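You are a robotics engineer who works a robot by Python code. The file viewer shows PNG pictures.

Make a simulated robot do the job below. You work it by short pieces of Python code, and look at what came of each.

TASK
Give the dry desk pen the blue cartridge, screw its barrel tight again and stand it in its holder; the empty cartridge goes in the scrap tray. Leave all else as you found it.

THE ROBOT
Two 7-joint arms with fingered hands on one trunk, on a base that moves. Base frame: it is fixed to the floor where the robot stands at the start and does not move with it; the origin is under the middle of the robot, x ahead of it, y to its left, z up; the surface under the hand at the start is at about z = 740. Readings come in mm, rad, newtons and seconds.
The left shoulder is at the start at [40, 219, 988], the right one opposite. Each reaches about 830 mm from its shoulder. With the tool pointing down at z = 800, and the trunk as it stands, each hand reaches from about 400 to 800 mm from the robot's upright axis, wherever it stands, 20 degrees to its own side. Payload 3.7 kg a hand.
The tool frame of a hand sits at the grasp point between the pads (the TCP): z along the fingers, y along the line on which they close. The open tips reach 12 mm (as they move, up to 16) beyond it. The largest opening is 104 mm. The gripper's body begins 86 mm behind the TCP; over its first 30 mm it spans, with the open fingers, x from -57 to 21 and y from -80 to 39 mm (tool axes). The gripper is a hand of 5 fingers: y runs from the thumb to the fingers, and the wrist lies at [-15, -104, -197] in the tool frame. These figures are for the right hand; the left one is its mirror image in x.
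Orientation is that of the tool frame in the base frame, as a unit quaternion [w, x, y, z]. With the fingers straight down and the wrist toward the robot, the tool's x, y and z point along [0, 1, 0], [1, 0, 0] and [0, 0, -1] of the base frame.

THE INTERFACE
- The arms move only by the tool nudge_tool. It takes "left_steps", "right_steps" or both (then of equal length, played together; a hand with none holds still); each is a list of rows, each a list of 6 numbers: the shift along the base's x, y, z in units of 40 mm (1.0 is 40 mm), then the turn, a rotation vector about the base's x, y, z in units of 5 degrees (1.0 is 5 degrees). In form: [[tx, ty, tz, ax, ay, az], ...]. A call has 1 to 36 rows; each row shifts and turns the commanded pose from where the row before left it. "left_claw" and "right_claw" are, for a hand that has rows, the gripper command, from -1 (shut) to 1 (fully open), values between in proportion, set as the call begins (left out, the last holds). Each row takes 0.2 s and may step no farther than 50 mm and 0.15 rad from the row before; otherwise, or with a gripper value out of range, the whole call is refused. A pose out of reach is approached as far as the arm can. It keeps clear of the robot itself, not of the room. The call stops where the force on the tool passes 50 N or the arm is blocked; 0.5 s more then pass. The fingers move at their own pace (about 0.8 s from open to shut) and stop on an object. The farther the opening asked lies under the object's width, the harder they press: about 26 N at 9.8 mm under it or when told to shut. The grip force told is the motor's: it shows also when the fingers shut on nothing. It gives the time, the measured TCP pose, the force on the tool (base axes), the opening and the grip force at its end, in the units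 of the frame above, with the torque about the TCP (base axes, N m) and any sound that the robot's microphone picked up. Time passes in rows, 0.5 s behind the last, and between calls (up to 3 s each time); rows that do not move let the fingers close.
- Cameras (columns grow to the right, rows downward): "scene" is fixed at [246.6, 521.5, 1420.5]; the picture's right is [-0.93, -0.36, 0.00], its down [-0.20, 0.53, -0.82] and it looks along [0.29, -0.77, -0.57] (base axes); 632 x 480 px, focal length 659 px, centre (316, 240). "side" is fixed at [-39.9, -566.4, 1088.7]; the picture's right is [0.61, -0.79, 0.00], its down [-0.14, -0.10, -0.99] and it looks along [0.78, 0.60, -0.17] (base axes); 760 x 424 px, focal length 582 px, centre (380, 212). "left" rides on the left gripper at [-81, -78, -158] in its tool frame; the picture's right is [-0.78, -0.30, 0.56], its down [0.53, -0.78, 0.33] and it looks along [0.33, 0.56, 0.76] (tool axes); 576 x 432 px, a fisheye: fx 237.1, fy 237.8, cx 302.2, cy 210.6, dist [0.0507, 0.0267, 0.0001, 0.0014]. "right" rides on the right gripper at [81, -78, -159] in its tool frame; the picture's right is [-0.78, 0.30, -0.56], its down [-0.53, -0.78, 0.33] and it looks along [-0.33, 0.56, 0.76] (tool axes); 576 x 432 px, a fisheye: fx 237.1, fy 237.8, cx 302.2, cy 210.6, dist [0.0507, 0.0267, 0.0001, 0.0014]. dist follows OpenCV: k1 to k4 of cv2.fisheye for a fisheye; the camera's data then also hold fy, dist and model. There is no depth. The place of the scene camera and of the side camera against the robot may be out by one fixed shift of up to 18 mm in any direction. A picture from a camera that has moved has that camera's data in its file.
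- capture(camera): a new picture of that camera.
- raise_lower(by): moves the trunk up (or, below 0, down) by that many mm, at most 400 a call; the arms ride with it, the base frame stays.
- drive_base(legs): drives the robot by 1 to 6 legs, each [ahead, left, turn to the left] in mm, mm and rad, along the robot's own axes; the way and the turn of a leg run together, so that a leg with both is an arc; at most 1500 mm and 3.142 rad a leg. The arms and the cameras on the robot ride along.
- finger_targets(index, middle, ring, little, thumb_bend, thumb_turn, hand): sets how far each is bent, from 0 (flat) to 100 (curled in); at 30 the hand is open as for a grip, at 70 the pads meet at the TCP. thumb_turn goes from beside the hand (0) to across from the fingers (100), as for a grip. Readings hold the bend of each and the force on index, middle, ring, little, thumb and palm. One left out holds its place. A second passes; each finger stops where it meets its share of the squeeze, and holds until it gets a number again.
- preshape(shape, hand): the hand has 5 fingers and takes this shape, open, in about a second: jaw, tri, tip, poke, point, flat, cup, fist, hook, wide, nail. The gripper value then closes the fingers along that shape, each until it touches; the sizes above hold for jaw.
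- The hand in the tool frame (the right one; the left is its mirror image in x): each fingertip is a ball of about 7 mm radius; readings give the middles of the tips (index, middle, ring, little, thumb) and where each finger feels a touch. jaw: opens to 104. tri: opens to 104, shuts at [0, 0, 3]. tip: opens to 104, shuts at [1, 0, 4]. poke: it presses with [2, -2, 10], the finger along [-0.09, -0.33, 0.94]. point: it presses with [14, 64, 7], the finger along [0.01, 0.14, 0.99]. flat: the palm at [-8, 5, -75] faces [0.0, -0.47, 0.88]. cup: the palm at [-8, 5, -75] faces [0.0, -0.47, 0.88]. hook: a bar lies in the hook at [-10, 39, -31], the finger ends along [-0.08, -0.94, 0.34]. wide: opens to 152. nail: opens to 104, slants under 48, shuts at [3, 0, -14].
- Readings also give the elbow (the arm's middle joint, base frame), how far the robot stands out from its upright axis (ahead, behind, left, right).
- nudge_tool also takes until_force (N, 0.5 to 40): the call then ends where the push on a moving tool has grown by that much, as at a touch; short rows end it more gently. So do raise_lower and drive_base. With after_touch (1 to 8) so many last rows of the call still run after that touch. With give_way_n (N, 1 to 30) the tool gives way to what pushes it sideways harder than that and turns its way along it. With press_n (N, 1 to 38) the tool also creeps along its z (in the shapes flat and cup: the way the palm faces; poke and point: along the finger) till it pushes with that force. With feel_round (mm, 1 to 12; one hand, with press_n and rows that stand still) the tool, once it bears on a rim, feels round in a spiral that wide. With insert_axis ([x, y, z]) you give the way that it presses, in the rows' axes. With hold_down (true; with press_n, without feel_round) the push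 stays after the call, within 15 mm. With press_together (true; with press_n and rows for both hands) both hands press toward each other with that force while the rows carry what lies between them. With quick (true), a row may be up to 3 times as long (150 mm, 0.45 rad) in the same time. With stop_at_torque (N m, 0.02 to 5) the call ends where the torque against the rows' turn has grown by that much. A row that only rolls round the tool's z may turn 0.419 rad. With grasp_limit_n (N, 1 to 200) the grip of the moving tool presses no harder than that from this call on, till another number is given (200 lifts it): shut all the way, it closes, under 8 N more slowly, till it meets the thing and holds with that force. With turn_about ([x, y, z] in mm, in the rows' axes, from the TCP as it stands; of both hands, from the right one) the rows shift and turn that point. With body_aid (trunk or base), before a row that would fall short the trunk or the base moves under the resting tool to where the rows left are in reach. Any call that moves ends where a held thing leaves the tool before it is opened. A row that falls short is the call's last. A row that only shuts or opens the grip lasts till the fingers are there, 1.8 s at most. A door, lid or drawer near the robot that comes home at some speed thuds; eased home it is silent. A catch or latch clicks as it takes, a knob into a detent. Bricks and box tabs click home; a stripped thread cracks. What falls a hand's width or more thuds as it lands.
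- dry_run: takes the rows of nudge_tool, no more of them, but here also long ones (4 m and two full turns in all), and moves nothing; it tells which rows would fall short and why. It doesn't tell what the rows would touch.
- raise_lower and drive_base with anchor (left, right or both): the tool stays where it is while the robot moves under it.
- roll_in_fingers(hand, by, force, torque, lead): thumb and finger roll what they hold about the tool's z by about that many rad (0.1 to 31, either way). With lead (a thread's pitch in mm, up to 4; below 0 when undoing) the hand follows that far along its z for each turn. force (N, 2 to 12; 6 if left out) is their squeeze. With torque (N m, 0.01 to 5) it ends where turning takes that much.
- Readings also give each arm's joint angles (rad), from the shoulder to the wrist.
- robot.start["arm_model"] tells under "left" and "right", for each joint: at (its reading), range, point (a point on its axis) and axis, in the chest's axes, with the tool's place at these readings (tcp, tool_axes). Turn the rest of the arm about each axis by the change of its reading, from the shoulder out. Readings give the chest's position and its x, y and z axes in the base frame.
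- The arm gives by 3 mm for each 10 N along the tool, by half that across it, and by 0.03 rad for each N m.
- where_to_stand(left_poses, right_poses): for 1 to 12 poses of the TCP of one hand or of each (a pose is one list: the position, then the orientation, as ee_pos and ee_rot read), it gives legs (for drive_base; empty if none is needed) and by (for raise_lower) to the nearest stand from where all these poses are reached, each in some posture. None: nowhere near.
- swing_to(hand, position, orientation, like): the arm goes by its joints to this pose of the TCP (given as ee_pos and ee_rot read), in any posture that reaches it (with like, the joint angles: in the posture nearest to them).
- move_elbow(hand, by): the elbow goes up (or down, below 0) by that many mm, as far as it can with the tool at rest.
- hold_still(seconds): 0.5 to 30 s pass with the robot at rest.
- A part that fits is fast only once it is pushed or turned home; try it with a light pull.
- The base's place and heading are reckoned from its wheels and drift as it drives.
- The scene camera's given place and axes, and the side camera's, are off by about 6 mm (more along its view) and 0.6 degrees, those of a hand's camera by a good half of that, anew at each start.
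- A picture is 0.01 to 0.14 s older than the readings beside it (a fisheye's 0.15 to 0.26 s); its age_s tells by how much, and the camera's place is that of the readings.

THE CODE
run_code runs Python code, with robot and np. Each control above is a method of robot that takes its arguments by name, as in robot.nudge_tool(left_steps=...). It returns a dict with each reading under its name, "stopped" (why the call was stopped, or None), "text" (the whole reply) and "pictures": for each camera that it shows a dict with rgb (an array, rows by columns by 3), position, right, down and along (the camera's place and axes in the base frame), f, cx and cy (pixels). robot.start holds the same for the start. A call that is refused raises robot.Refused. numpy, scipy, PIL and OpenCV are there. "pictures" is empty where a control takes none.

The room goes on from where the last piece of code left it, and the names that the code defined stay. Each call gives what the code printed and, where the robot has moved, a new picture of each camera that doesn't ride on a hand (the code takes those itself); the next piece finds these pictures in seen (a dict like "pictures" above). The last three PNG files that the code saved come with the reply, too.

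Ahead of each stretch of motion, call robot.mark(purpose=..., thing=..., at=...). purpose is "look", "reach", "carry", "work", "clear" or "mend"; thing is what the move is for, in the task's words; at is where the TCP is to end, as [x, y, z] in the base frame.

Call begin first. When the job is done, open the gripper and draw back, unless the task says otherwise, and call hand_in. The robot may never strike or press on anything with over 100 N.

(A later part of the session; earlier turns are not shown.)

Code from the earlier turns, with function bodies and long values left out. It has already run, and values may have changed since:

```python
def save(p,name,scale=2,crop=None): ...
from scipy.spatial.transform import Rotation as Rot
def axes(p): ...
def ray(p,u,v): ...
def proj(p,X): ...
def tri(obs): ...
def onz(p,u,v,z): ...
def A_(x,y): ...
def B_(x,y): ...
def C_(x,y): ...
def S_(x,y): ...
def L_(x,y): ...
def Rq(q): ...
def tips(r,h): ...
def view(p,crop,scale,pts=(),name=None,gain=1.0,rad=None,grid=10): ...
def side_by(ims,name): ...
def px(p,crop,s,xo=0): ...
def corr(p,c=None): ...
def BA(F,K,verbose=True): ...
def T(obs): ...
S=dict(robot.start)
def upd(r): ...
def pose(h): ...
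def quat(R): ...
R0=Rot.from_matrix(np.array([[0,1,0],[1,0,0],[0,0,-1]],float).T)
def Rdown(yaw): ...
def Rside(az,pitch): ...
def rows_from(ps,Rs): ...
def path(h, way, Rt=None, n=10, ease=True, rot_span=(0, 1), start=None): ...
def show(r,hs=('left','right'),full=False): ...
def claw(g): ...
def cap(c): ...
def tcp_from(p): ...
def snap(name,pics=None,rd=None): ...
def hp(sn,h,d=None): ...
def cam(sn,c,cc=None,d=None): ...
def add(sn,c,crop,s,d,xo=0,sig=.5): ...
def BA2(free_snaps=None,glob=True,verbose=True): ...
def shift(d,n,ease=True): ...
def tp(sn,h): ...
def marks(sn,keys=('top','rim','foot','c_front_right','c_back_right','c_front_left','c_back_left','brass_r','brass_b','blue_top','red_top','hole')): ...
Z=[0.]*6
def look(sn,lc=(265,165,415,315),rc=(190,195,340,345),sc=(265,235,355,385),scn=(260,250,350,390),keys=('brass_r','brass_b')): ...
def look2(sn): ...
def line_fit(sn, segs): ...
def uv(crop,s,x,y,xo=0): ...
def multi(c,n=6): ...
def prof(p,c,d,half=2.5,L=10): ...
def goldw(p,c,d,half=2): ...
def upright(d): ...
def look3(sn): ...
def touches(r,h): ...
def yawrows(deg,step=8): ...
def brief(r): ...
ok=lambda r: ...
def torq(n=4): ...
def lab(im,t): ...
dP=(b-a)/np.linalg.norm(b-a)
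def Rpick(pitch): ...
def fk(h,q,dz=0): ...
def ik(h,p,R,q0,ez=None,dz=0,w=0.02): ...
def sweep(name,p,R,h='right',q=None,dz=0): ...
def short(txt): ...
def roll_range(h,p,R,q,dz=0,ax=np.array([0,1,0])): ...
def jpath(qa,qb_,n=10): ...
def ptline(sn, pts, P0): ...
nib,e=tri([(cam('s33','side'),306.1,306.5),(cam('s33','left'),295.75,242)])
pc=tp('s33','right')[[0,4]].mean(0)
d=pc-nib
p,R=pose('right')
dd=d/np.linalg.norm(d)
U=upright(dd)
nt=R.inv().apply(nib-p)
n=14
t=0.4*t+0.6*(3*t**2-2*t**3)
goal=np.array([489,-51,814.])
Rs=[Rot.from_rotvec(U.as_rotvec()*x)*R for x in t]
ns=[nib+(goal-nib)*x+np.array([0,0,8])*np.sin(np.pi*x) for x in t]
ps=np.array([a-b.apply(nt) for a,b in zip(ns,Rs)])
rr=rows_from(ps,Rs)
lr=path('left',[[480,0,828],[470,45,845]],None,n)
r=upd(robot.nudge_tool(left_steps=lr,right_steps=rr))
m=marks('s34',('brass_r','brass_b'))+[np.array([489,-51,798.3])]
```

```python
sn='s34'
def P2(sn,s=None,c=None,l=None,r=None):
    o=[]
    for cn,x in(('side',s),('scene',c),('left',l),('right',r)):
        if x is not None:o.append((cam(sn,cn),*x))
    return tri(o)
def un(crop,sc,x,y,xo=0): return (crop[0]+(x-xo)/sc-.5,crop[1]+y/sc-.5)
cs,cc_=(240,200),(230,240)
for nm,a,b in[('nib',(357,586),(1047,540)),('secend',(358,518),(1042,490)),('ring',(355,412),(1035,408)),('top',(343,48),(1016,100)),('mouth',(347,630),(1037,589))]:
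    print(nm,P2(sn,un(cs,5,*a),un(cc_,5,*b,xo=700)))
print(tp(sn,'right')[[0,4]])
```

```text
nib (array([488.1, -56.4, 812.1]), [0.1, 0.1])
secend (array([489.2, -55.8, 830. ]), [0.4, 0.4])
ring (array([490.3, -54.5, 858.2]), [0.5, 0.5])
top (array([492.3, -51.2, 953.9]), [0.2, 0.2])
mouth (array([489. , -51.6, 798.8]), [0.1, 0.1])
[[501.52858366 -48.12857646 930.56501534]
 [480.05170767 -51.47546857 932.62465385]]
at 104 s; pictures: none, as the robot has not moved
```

```python
p,R=pose('right')
nib=np.array([488.1,-56.4,812.1]);top=np.array([492.3,-51.2,953.9]);dd=(top-nib)/np.linalg.norm(top-nib)
U=upright(dd);nt=R.inv().apply(nib-p);R1=U*R
HOLD=np.array([489.0,-51.5])
p1=np.r_[HOLD,806]-R1.apply(nt);print(p,p1)
rows=path('right',[p1],R1,3)+shift([0,0,-42],10)
robot.mark(purpose='mend',thing='desk pen',at=list(map(float,p1+[0,0,-42])))
r=upd(robot.nudge_tool(right_steps=rows,until_force=2.0));brief(r)
snap('s35');m=marks('s35',())+[np.array([489,-51.5,798.3]),np.array([489,-51.5,907.5]),np.array([489,-51.5,810])]
side_by([view(cam('s35','side'),(240,200,380,380),5,m,gain=1.6,grid=20),view(cam('s35','scene'),(230,240,410,420),5,m,gain=1.6,grid=20)],'c.png')
```

```text
[492.2 -53.2 931.7] [489.55794465 -52.68540186 925.70586251]
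stopped None t 107.2 []
  l [469.3, 45.6, 844.6] F [0.2, -0.2, 0.6] T [-0.01, 0.0, 0.02] gap 38.3 ff [0.0, 0.0, 0.0] tips [[-9.7, 27.3, 3.8], [9.4, 27.6, 3.6], [0.1, -27.7, 3.3]] touch []
  r [488.3, -54.3, 885.1] F [-1.5, 0.7, 1.0] T [0.0, 0.03, 0.03] gap 7.1 ff [6.3, 0.0, 5.9] tips [[0.9, 9.9, 3.9], [1.4, -11.9, 2.8]] touch [[-0.1, 4.4, 3.4], [-0.1, -6.7, 2.2]]
at 107 s; pictures: scene, side, c.png
```

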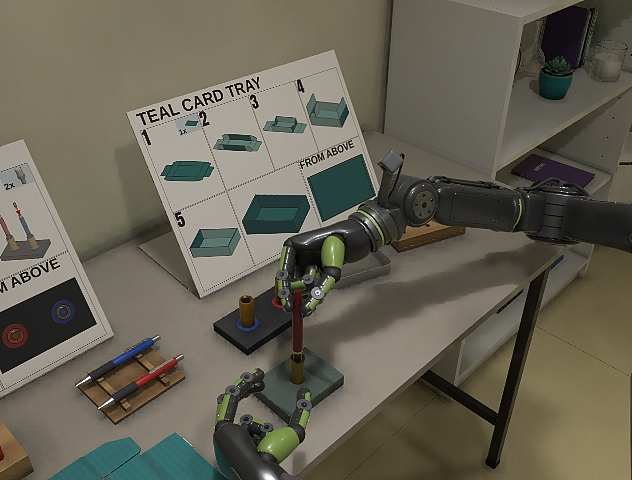

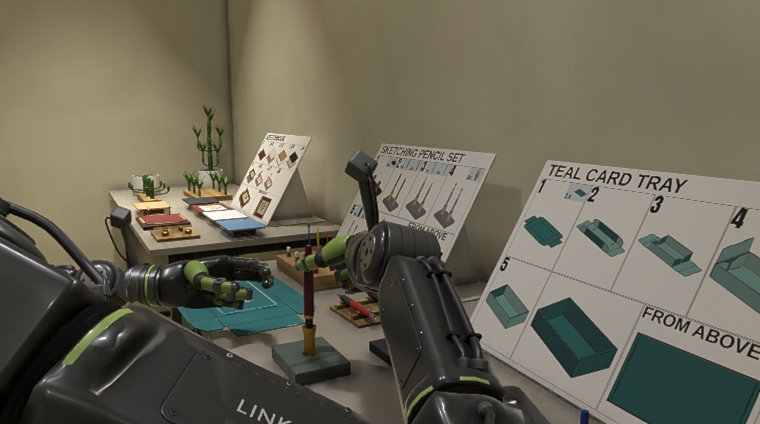

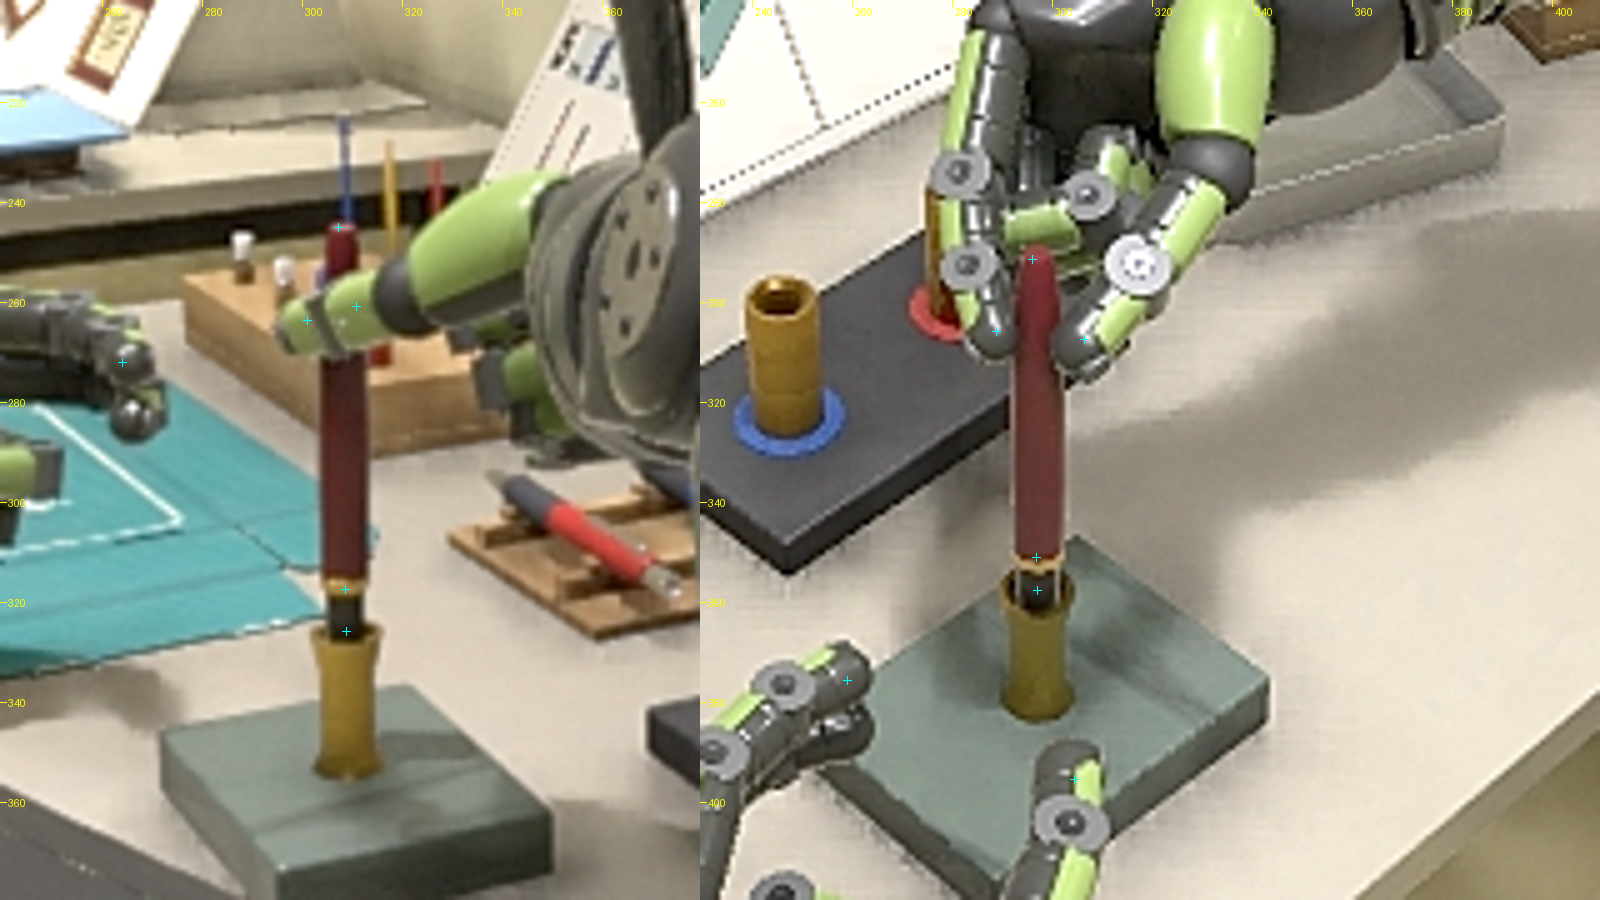

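```python
p,R=pose('right')
rows=[Z,Z]+path('right',[[489,-55,918],[489,-51.5,945]],R0,12,rot_span=(0.1,1))
print(robot.dry_run(right_steps=rows)['text'][:300])
robot.mark(purpose='reach',thing='barrel of the desk pen',at=[489,-51.5,945])
r=upd(robot.nudge_tool(right_steps=rows,right_claw=claw(50)));brief(r)
r=upd(robot.preshape(shape='tri',hand='right'));brief(r)
print(S['right_joint angles'],S['right_elbow'])
snap('s36');m=marks('s36',())+[np.array([489,-51.5,798.3]),np.array([489,-51.5,907.5]),np.array([489,-51.5,810])]
side_by([view(cam('s36','left'),(280,130,480,330),5,m,gain=1.6,grid=20),view(cam('s36','right'),(200,180,400,380),5,m,gain=1.6,grid=20)],'b.png')
side_by([view(cam('s36','side'),(240,200,380,380),5,m,gain=1.6,grid=20),view(cam('s36','scene'),(230,240,410,420),5,m,gain=1.6,grid=20)],'c.png')
```

```text
every row is in reach
right fingertips at the last pose, as now bent (base frame): [[500.0, -51.0, 940.0], [487.0, -60.0, 1002.0], [484.0, -77.0, 1009.0], [483.0, -89.0, 1015.0], [478.0, -51.0, 941.0]]
stopped None t 112.1 []
  l [470.8, 45.7, 845.3] F [0.0, -0.4, -0.1] T [0.03, 0.01, -0.03] gap 38.3 ff [0.0, 0.0, 0.0] tips [[-9.7, 27.3, 3.8], [9.4, 27.6, 3.6], [0.1, -27.7, 3.3]] touch []
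  r [490.2, -50.6, 943.5] F [0.2, 0.6, 0.2] T [0.02, 0.02, -0.01] gap 50.6 ff [0.0, 0.0, 0.0] tips [[1.2, 32.3, 4.1], [-0.3, -32.7, 3.2]] touch []
stopped None t 113.0 []
  l [470.8, 45.7, 845.3] F [0.2, 0.5, 0.0] T [-0.03, -0.01, 0.01] gap 38.3 ff [0.1, 0.0, 0.0] tips [[-9.7, 27.3, 3.8], [9.4, 27.6, 3.6], [0.1, -27.7, 3.3]] touch []
  r [490.2, -50.6, 943.4] F [-0.4, -0.2, 0.9] T [0.02, 0.02, 0.02] gap 102.1 ff [0.1, 0.0, 0.1] tips [[7.1, 58.2, 3.4], [-8.3, 55.0, 3.9], [0.1, -59.2, 1.7]] touch []
[1.695, 0.429, -1.211, 1.824, 1.131, -1.791, 1.257] [334.4, -335.6, 1032.8]
at 113 s; pictures: scene, side, b.png, c.png
```

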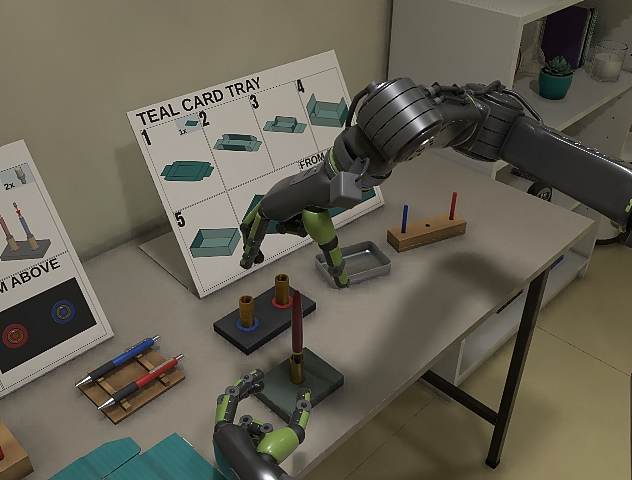

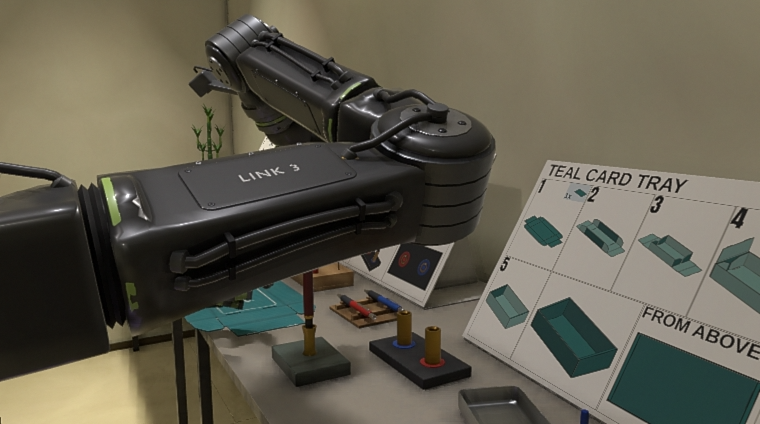

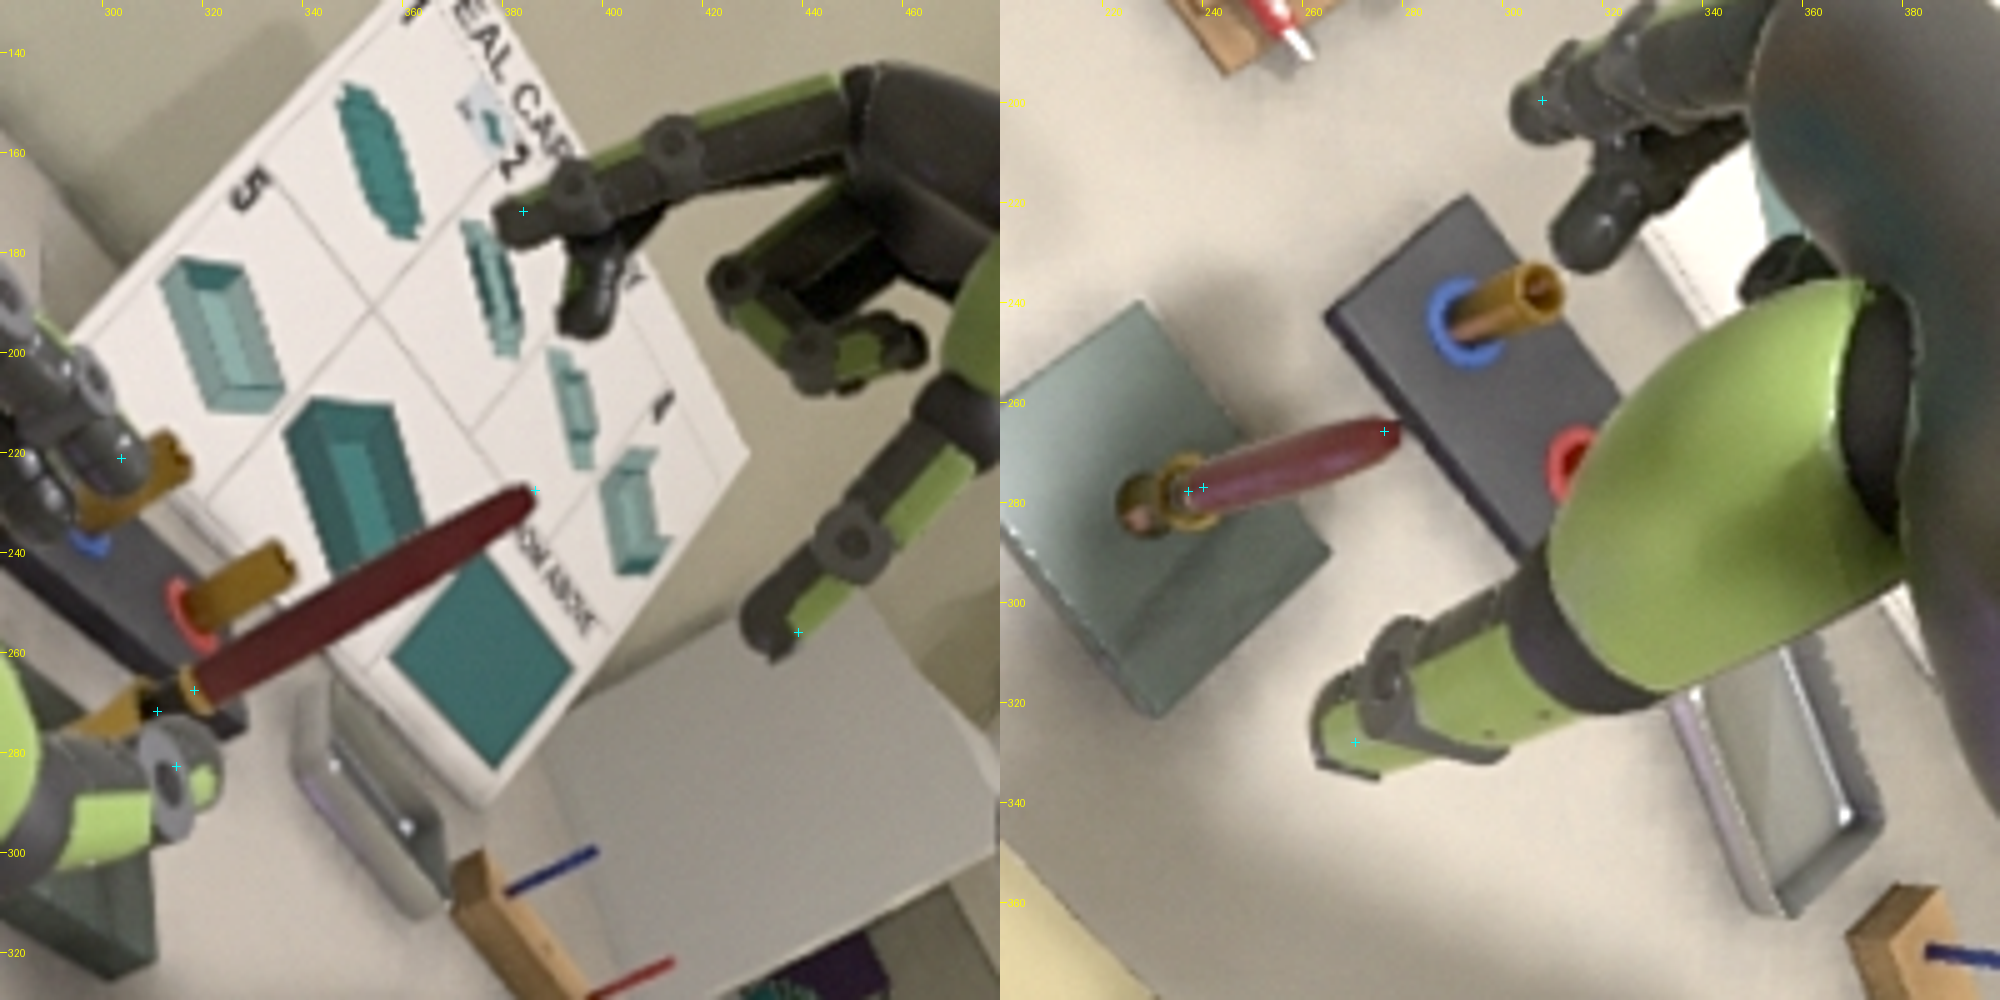

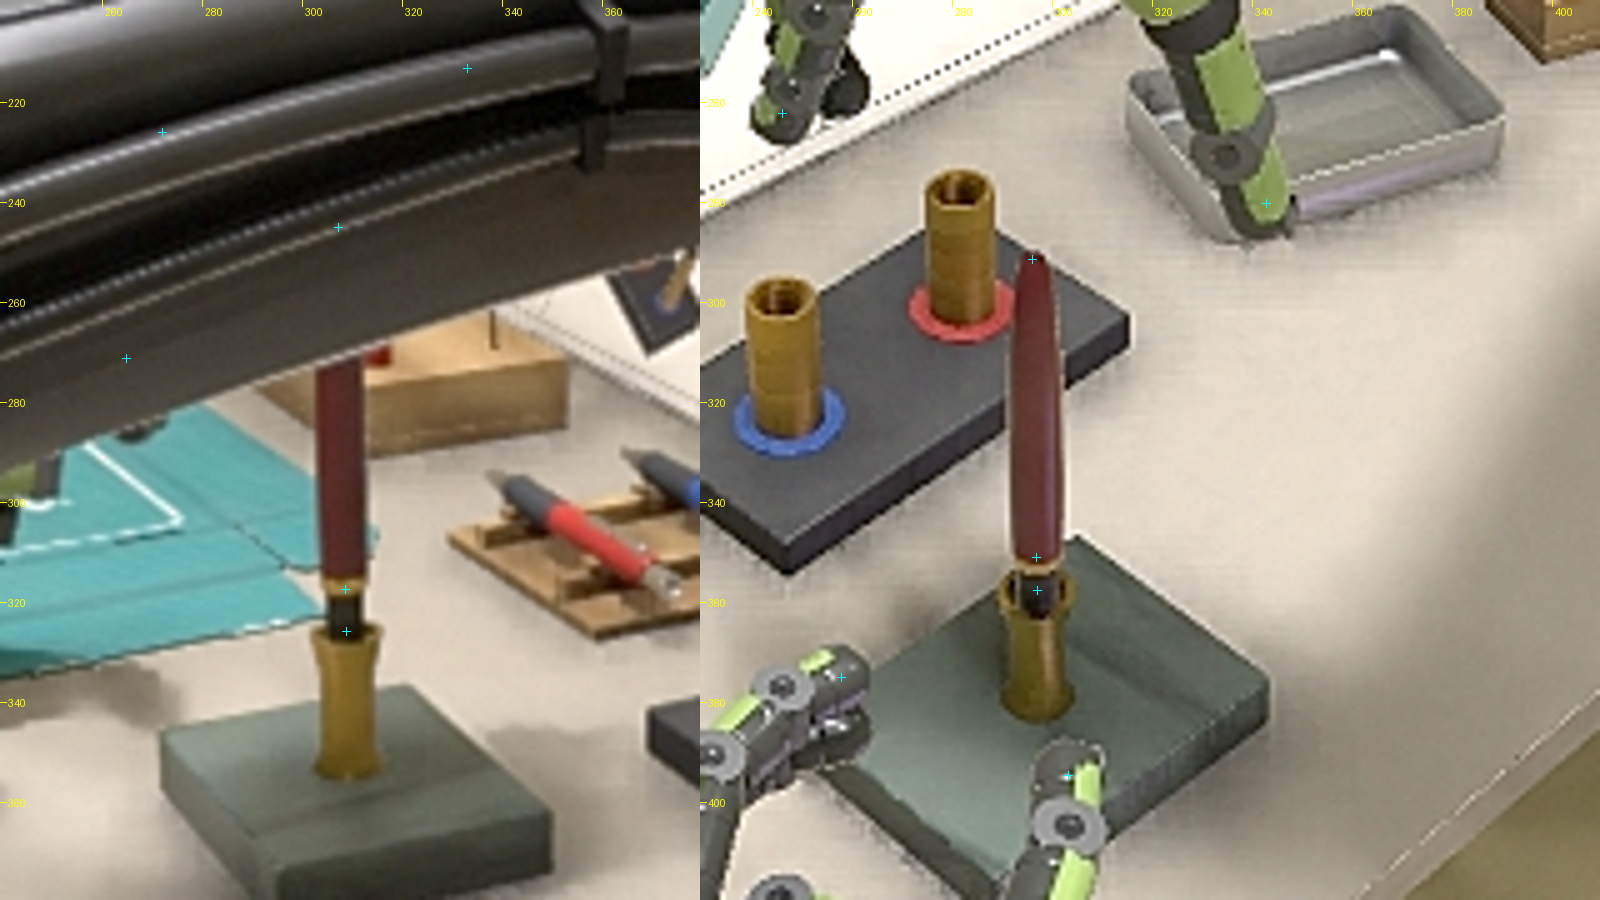

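```python
robot.mark(purpose='reach',thing='barrel of the desk pen',at=[487.5,-51.3,869])
rows=path('right',[[487.3,-51.3,925],[487.3,-51.3,869]],R0,9)
r=upd(robot.nudge_tool(right_steps=rows,right_claw=claw(26)));brief(r)
snap('s37');m=marks('s37',())+[np.array([489,-51.5,798.3]),np.array([489,-51.5,907.5]),np.array([489,-51.5,810])]
m+=list(tp('s37','right')[[1]])
side_by([view(cam('s37','left'),(300,190,410,300),9,m,gain=1.8,grid=20),view(cam('s37','right'),(230,210,340,320),9,m,gain=1.6,grid=20)],'b.png')
side_by([view(cam('s37','side'),(270,240,350,350),9,m,gain=1.6,grid=20),view(cam('s37','scene'),(255,270,345,380),9,m,gain=1.6,grid=20)],'c.png')
print(tp('s37','right')[[0,1,4]])
```

```text
stopped None t 115.2 []
  l [470.8, 45.7, 845.3] F [-1.0, 0.2, 0.1] T [0.01, 0.04, -0.01] gap 38.3 ff [0.0, 0.0, 0.1] tips [[-9.7, 27.3, 3.8], [9.4, 27.6, 3.6], [0.1, -27.7, 3.3]] touch []
  r [485.1, -51.5, 868.8] F [0.0, 0.1, 0.0] T [0.01, -0.02, 0.0] gap 23.5 ff [0.1, 0.1, 0.0] tips [[8.8, 20.1, 4.0], [-9.1, 19.6, 4.0], [0.2, -19.6, 3.1]] touch []
[[505.17134133 -42.6828048  864.69532877]
 [504.67108526 -60.58265116 864.62291133]
 [465.47856989 -51.28714194 865.83956558]]
at 115 s; pictures: scene, side, b.png, c.png
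```

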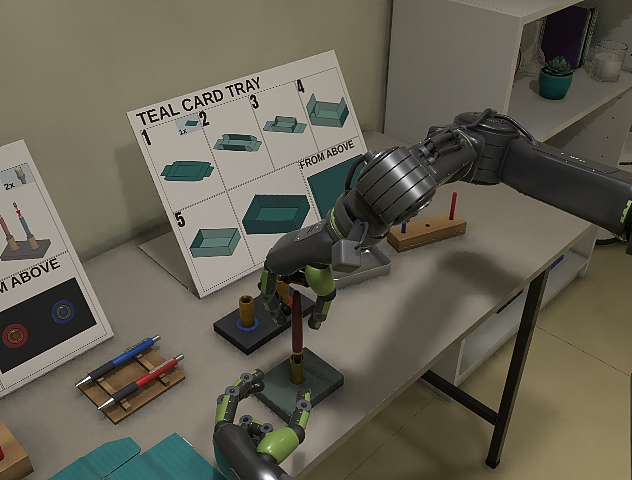

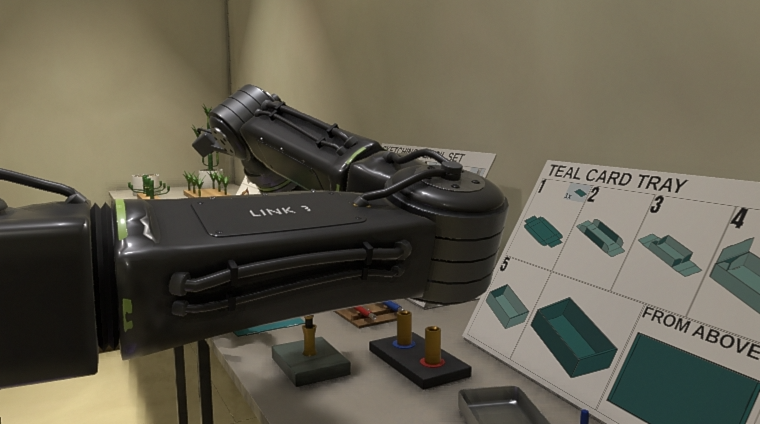

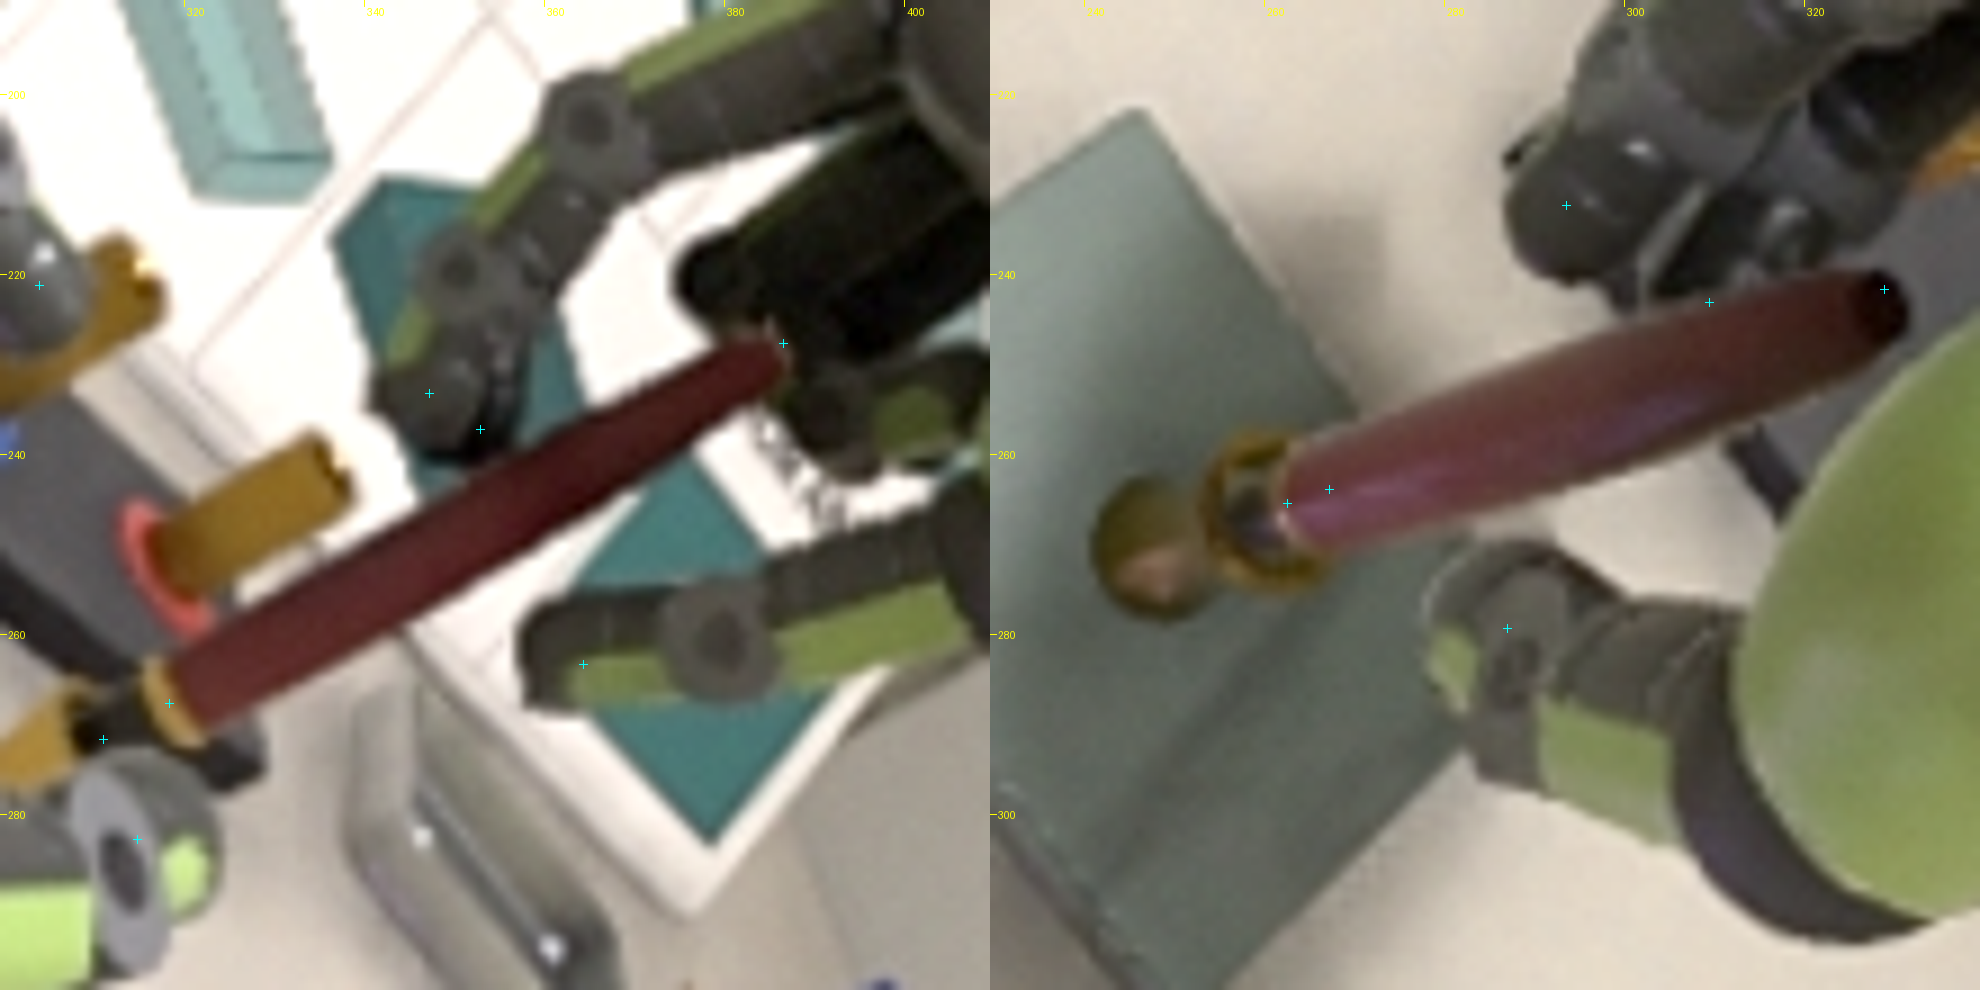

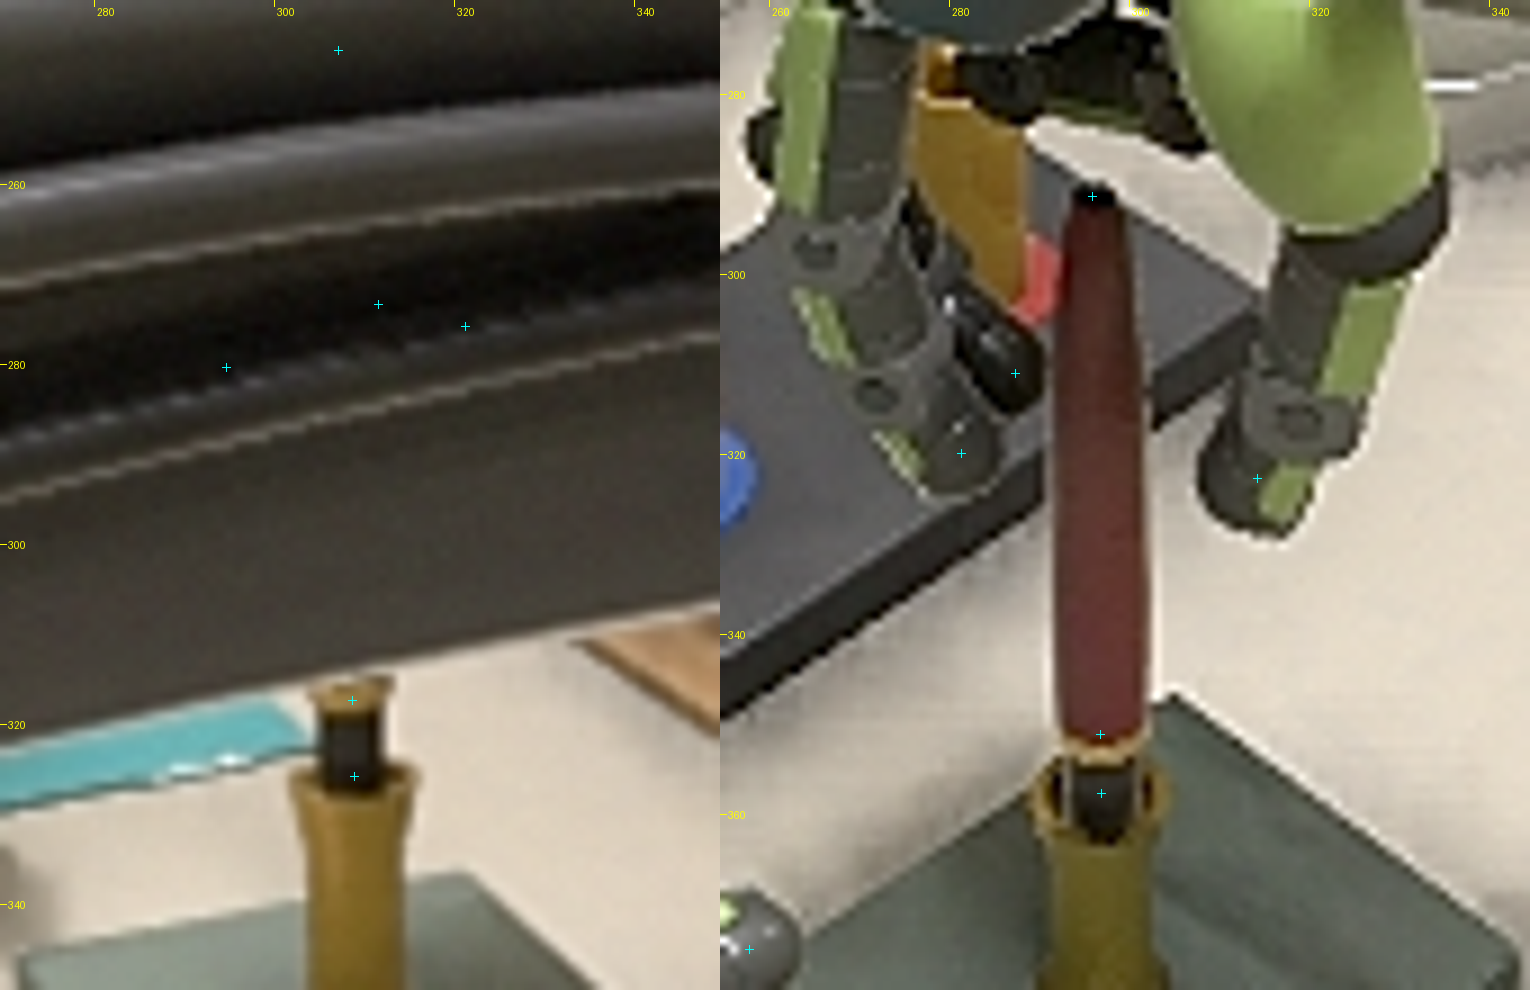

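```python
sn='s37'
def plane(c,a,b):
    o,d1=ray(c,*a);_,d2=ray(c,*b);n=np.cross(d1,d2);n/=np.linalg.norm(n);return n,n@o
def intool(sn,h,pl,z):
    t,R=hp(sn,h);A=np.array([R.inv().apply(n) for n,c in pl]);b=np.array([c-n@t for n,c in pl])
    return np.linalg.lstsq(A[:,:2],b-A[:,2]*z,rcond=None)[0].round(2)
pr=plane(cam(sn,'right'),un((230,210),9,1310,497,990),un((230,210),9,1875,310,990))
pl_=plane(cam(sn,'left'),un((300,190),9,175,703),un((300,190),9,765,355))
ps_=plane(cam(sn,'scene'),un((255,270),9,1101,740,720),un((255,270),9,1094,197,720))
for z in(3.6,-38,58):print(z,intool(sn,'right',[pr,pl_],z),intool(sn,'right',[pr,ps_],z))
```

```text
3.6 [-1.55  4.34] [-1.75  4.53]
-38 [-2.72  4.71] [-2.6  4.6]
58 [-0.02  3.86] [-0.64  4.45]
at 115 s; pictures: none, as the robot has not moved
```

```python
robot.mark(purpose='reach',thing='barrel of the desk pen',at=[488.2,-52.5,869])
r=upd(robot.nudge_tool(right_steps=shift([3.0,-1.0,0],2)+[Z]*2,right_claw=claw(0),grasp_limit_n=6.5));brief(r)
r=upd(robot.hold_still(seconds=0.5));brief(r)
def lk(sn,lc=(300,190,410,300),rc=(230,210,340,320),sc=(270,240,350,350),scn=(255,270,345,380),ex=()):
    snap(sn);m=list(tp(sn,'right')[[0,1,4]])+list(tp(sn,'left')[[0,1,4]])+list(ex)
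    side_by([view(cam(sn,'left'),lc,990/(lc[3]-lc[1]),m,gain=1.8,grid=20),view(cam(sn,'right'),rc,990/(rc[3]-rc[1]),m,gain=1.6,grid=20)],'b.png')
    side_by([view(cam(sn,'side'),sc,990/(sc[3]-sc[1]),m,gain=1.6,grid=20),view(cam(sn,'scene'),scn,990/(scn[3]-scn[1]),m,gain=1.6,grid=20)],'c.png')
lk('s38')
```

```text
stopped None t 116.5 []
  l [470.8, 45.7, 845.3] F [-0.15, -0.38, -0.06] T [0.0, 0.0, 0.01] gap 38.3 ff [0.0, 0.0, 0.0] tips [[-9.7, 27.3, 3.8], [9.4, 27.6, 3.6], [0.1, -27.7, 3.3]] touch []
  r [488.0, -53.5, 868.9] F [0.04, 0.15, 0.4] T [0.04, -0.01, 0.03] gap 1.4 ff [3.9, 2.3, 5.6] tips [[9.0, 9.0, 5.3], [-9.5, 8.3, 5.3], [0.0, -12.2, 2.7]] touch [[6.7, 6.1, 5.6], [-4.3, 3.9, 5.4], [0.2, -5.7, 2.9]]
stopped None t 117.0 []
  l [470.8, 45.7, 845.3] F [-0.05, 0.1, 0.39] T [0.0, -0.02, -0.02] gap 38.3 ff [0.0, 0.0, 0.0] tips [[-9.7, 27.3, 3.8], [9.4, 27.6, 3.6], [0.1, -27.7, 3.3]] touch []
  r [488.0, -53.5, 868.7] F [0.05, -0.07, 0.42] T [0.03, 0.01, 0.0] gap 2.2 ff [4.0, 2.2, 5.3] tips [[9.0, 9.0, 5.3], [-9.4, 8.3, 4.7], [0.0, -12.2, 2.7]] touch [[5.3, 4.4, 5.3], [-4.5, 5.2, 3.5], [0.6, -6.6, 2.9]]
at 117 s; pictures: scene, side, b.png, c.png
```

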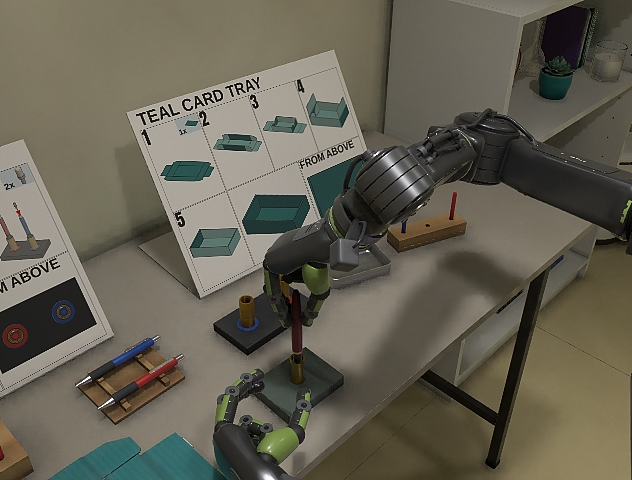

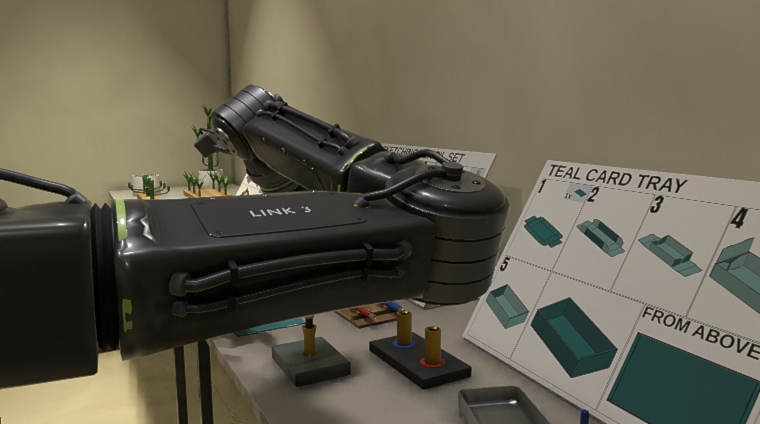

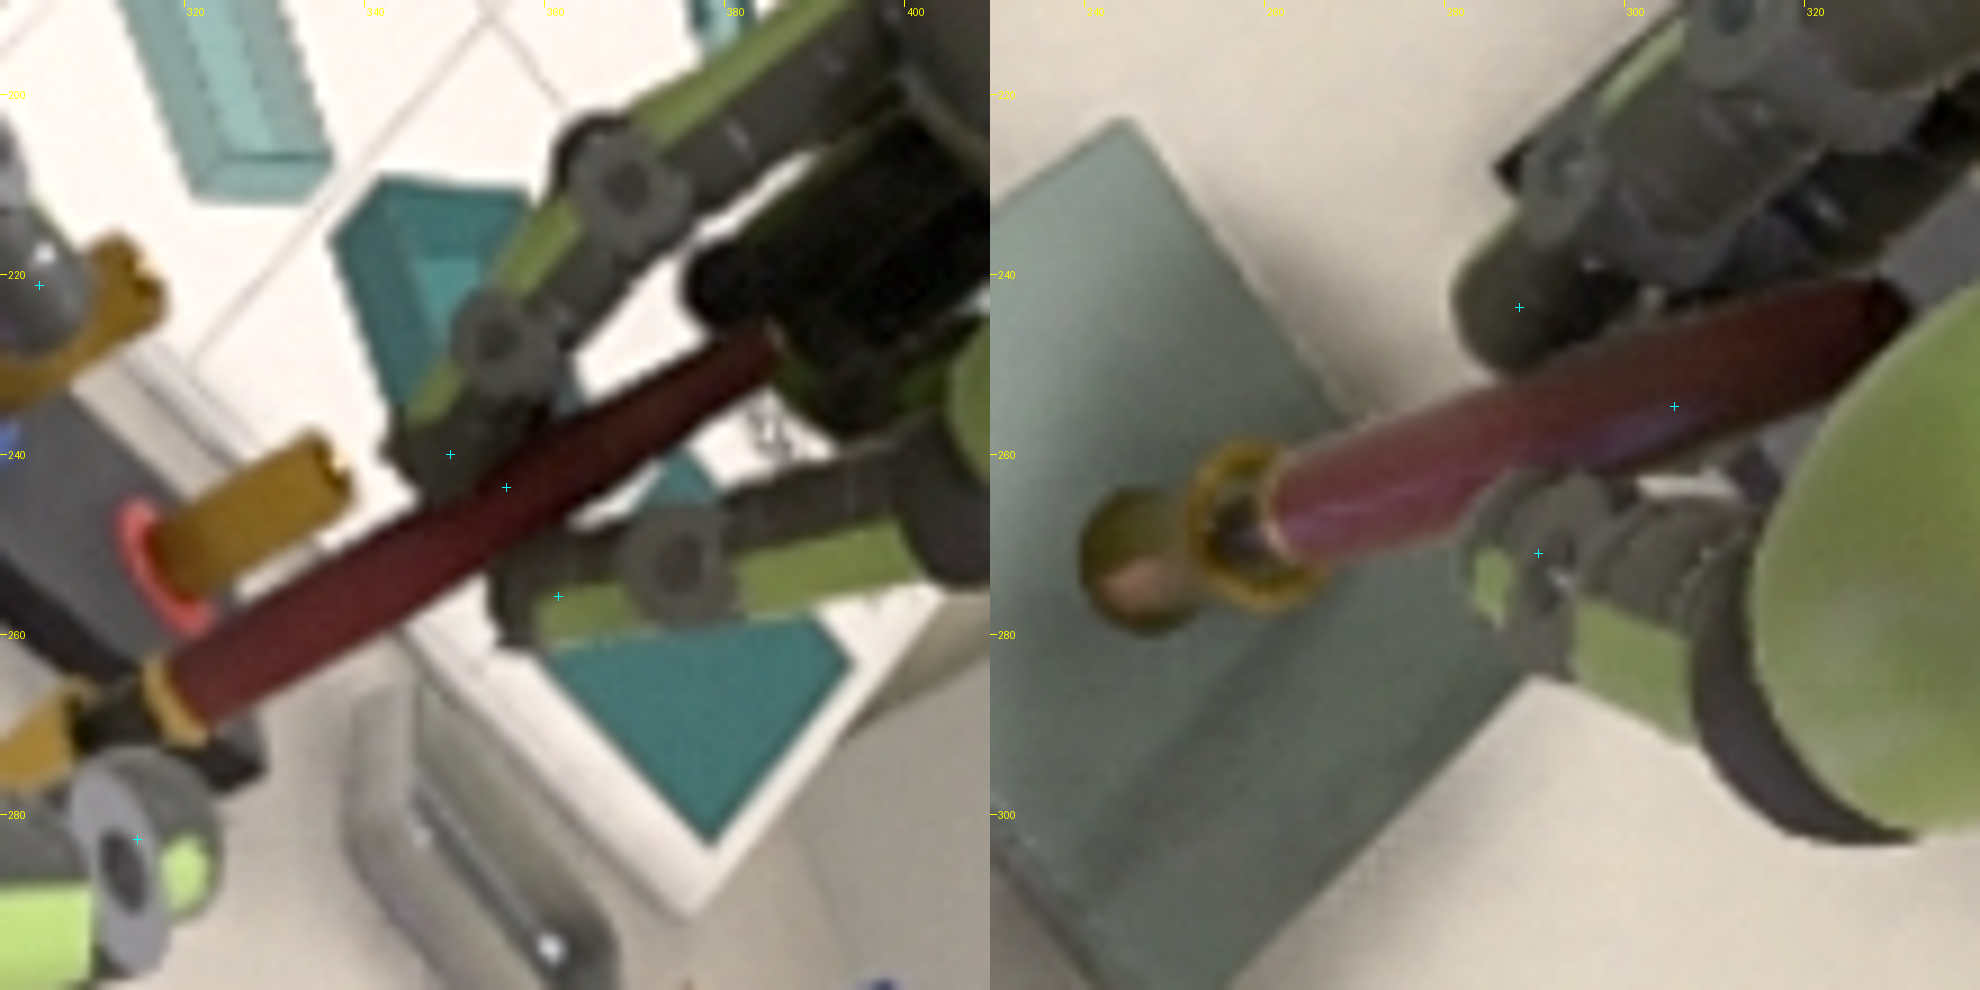

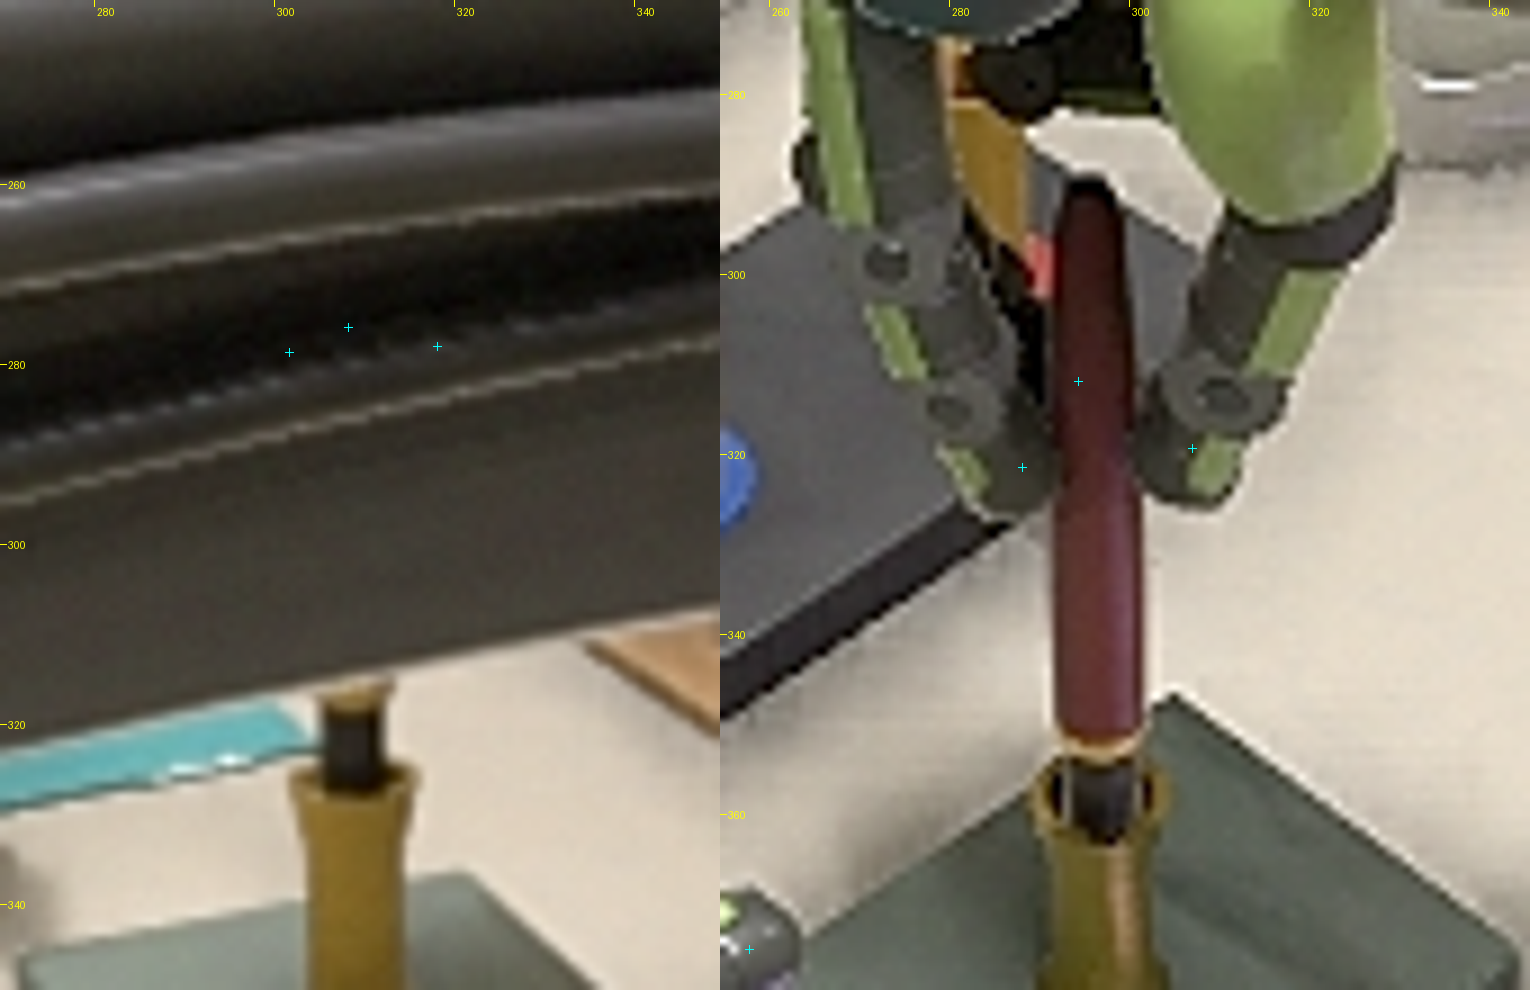

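```python
robot.mark(purpose='work',thing='barrel of the desk pen',at=[488,-53,869])
def br(r,hs=('right',)):
    s='t %.1f %s'%(r['time_s'],r.get('stopped') or '')
    for l in r['text'].split('\n'):
        if any(w in l for w in('sound','heard','click')): s+=' |'+l
    print(s)
    for h in hs:
        T=r[h+'_fingertips']
        print('  ',h[0],r[h+'_ee_pos'],'F',r.get(h+'_mean force',r[h+'_contact_force']),'T',r[h+'_torque'],'ff',[r[h+'_finger forces'][i] for i in(0,1,4)],'tips',[T[i] for i in(0,1,4)],'tch',[x for x in (touches(r,h) or []) if x])
for g in(12,18):
    r=upd(robot.nudge_tool(right_steps=[Z],right_claw=-1,grasp_limit_n=g));br(r)
    T=np.array(r['right_fingertips'])
    if abs(T[0,1]-T[1,1])>3.5: break
```

```text
t 117.7 
   r [488.0, -53.5, 868.7] F [0.33, 0.3, 0.16] T [0.01, -0.02, -0.03] ff [6.1, 3.4, 8.2] tips [[10.8, 8.6, 5.0], [-9.6, 6.3, 4.4], [0.0, -11.2, 3.0]] tch [[6.2, 5.6, 4.6], [-3.8, 5.4, 4.3], [-0.3, -5.4, 3.2]]
t 118.1 
   r [488.1, -53.6, 868.6] F [0.21, 0.2, -0.62] T [0.0, 0.01, -0.01] ff [8.9, 6.4, 12.4] tips [[10.8, 8.6, 5.0], [-9.2, 7.6, 2.4], [0.1, -10.0, 2.7]] tch [[7.2, 6.0, 4.7], [-4.0, 4.7, 5.6], [0.5, -5.3, 2.8]]
at 118 s; pictures: scene, side
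```

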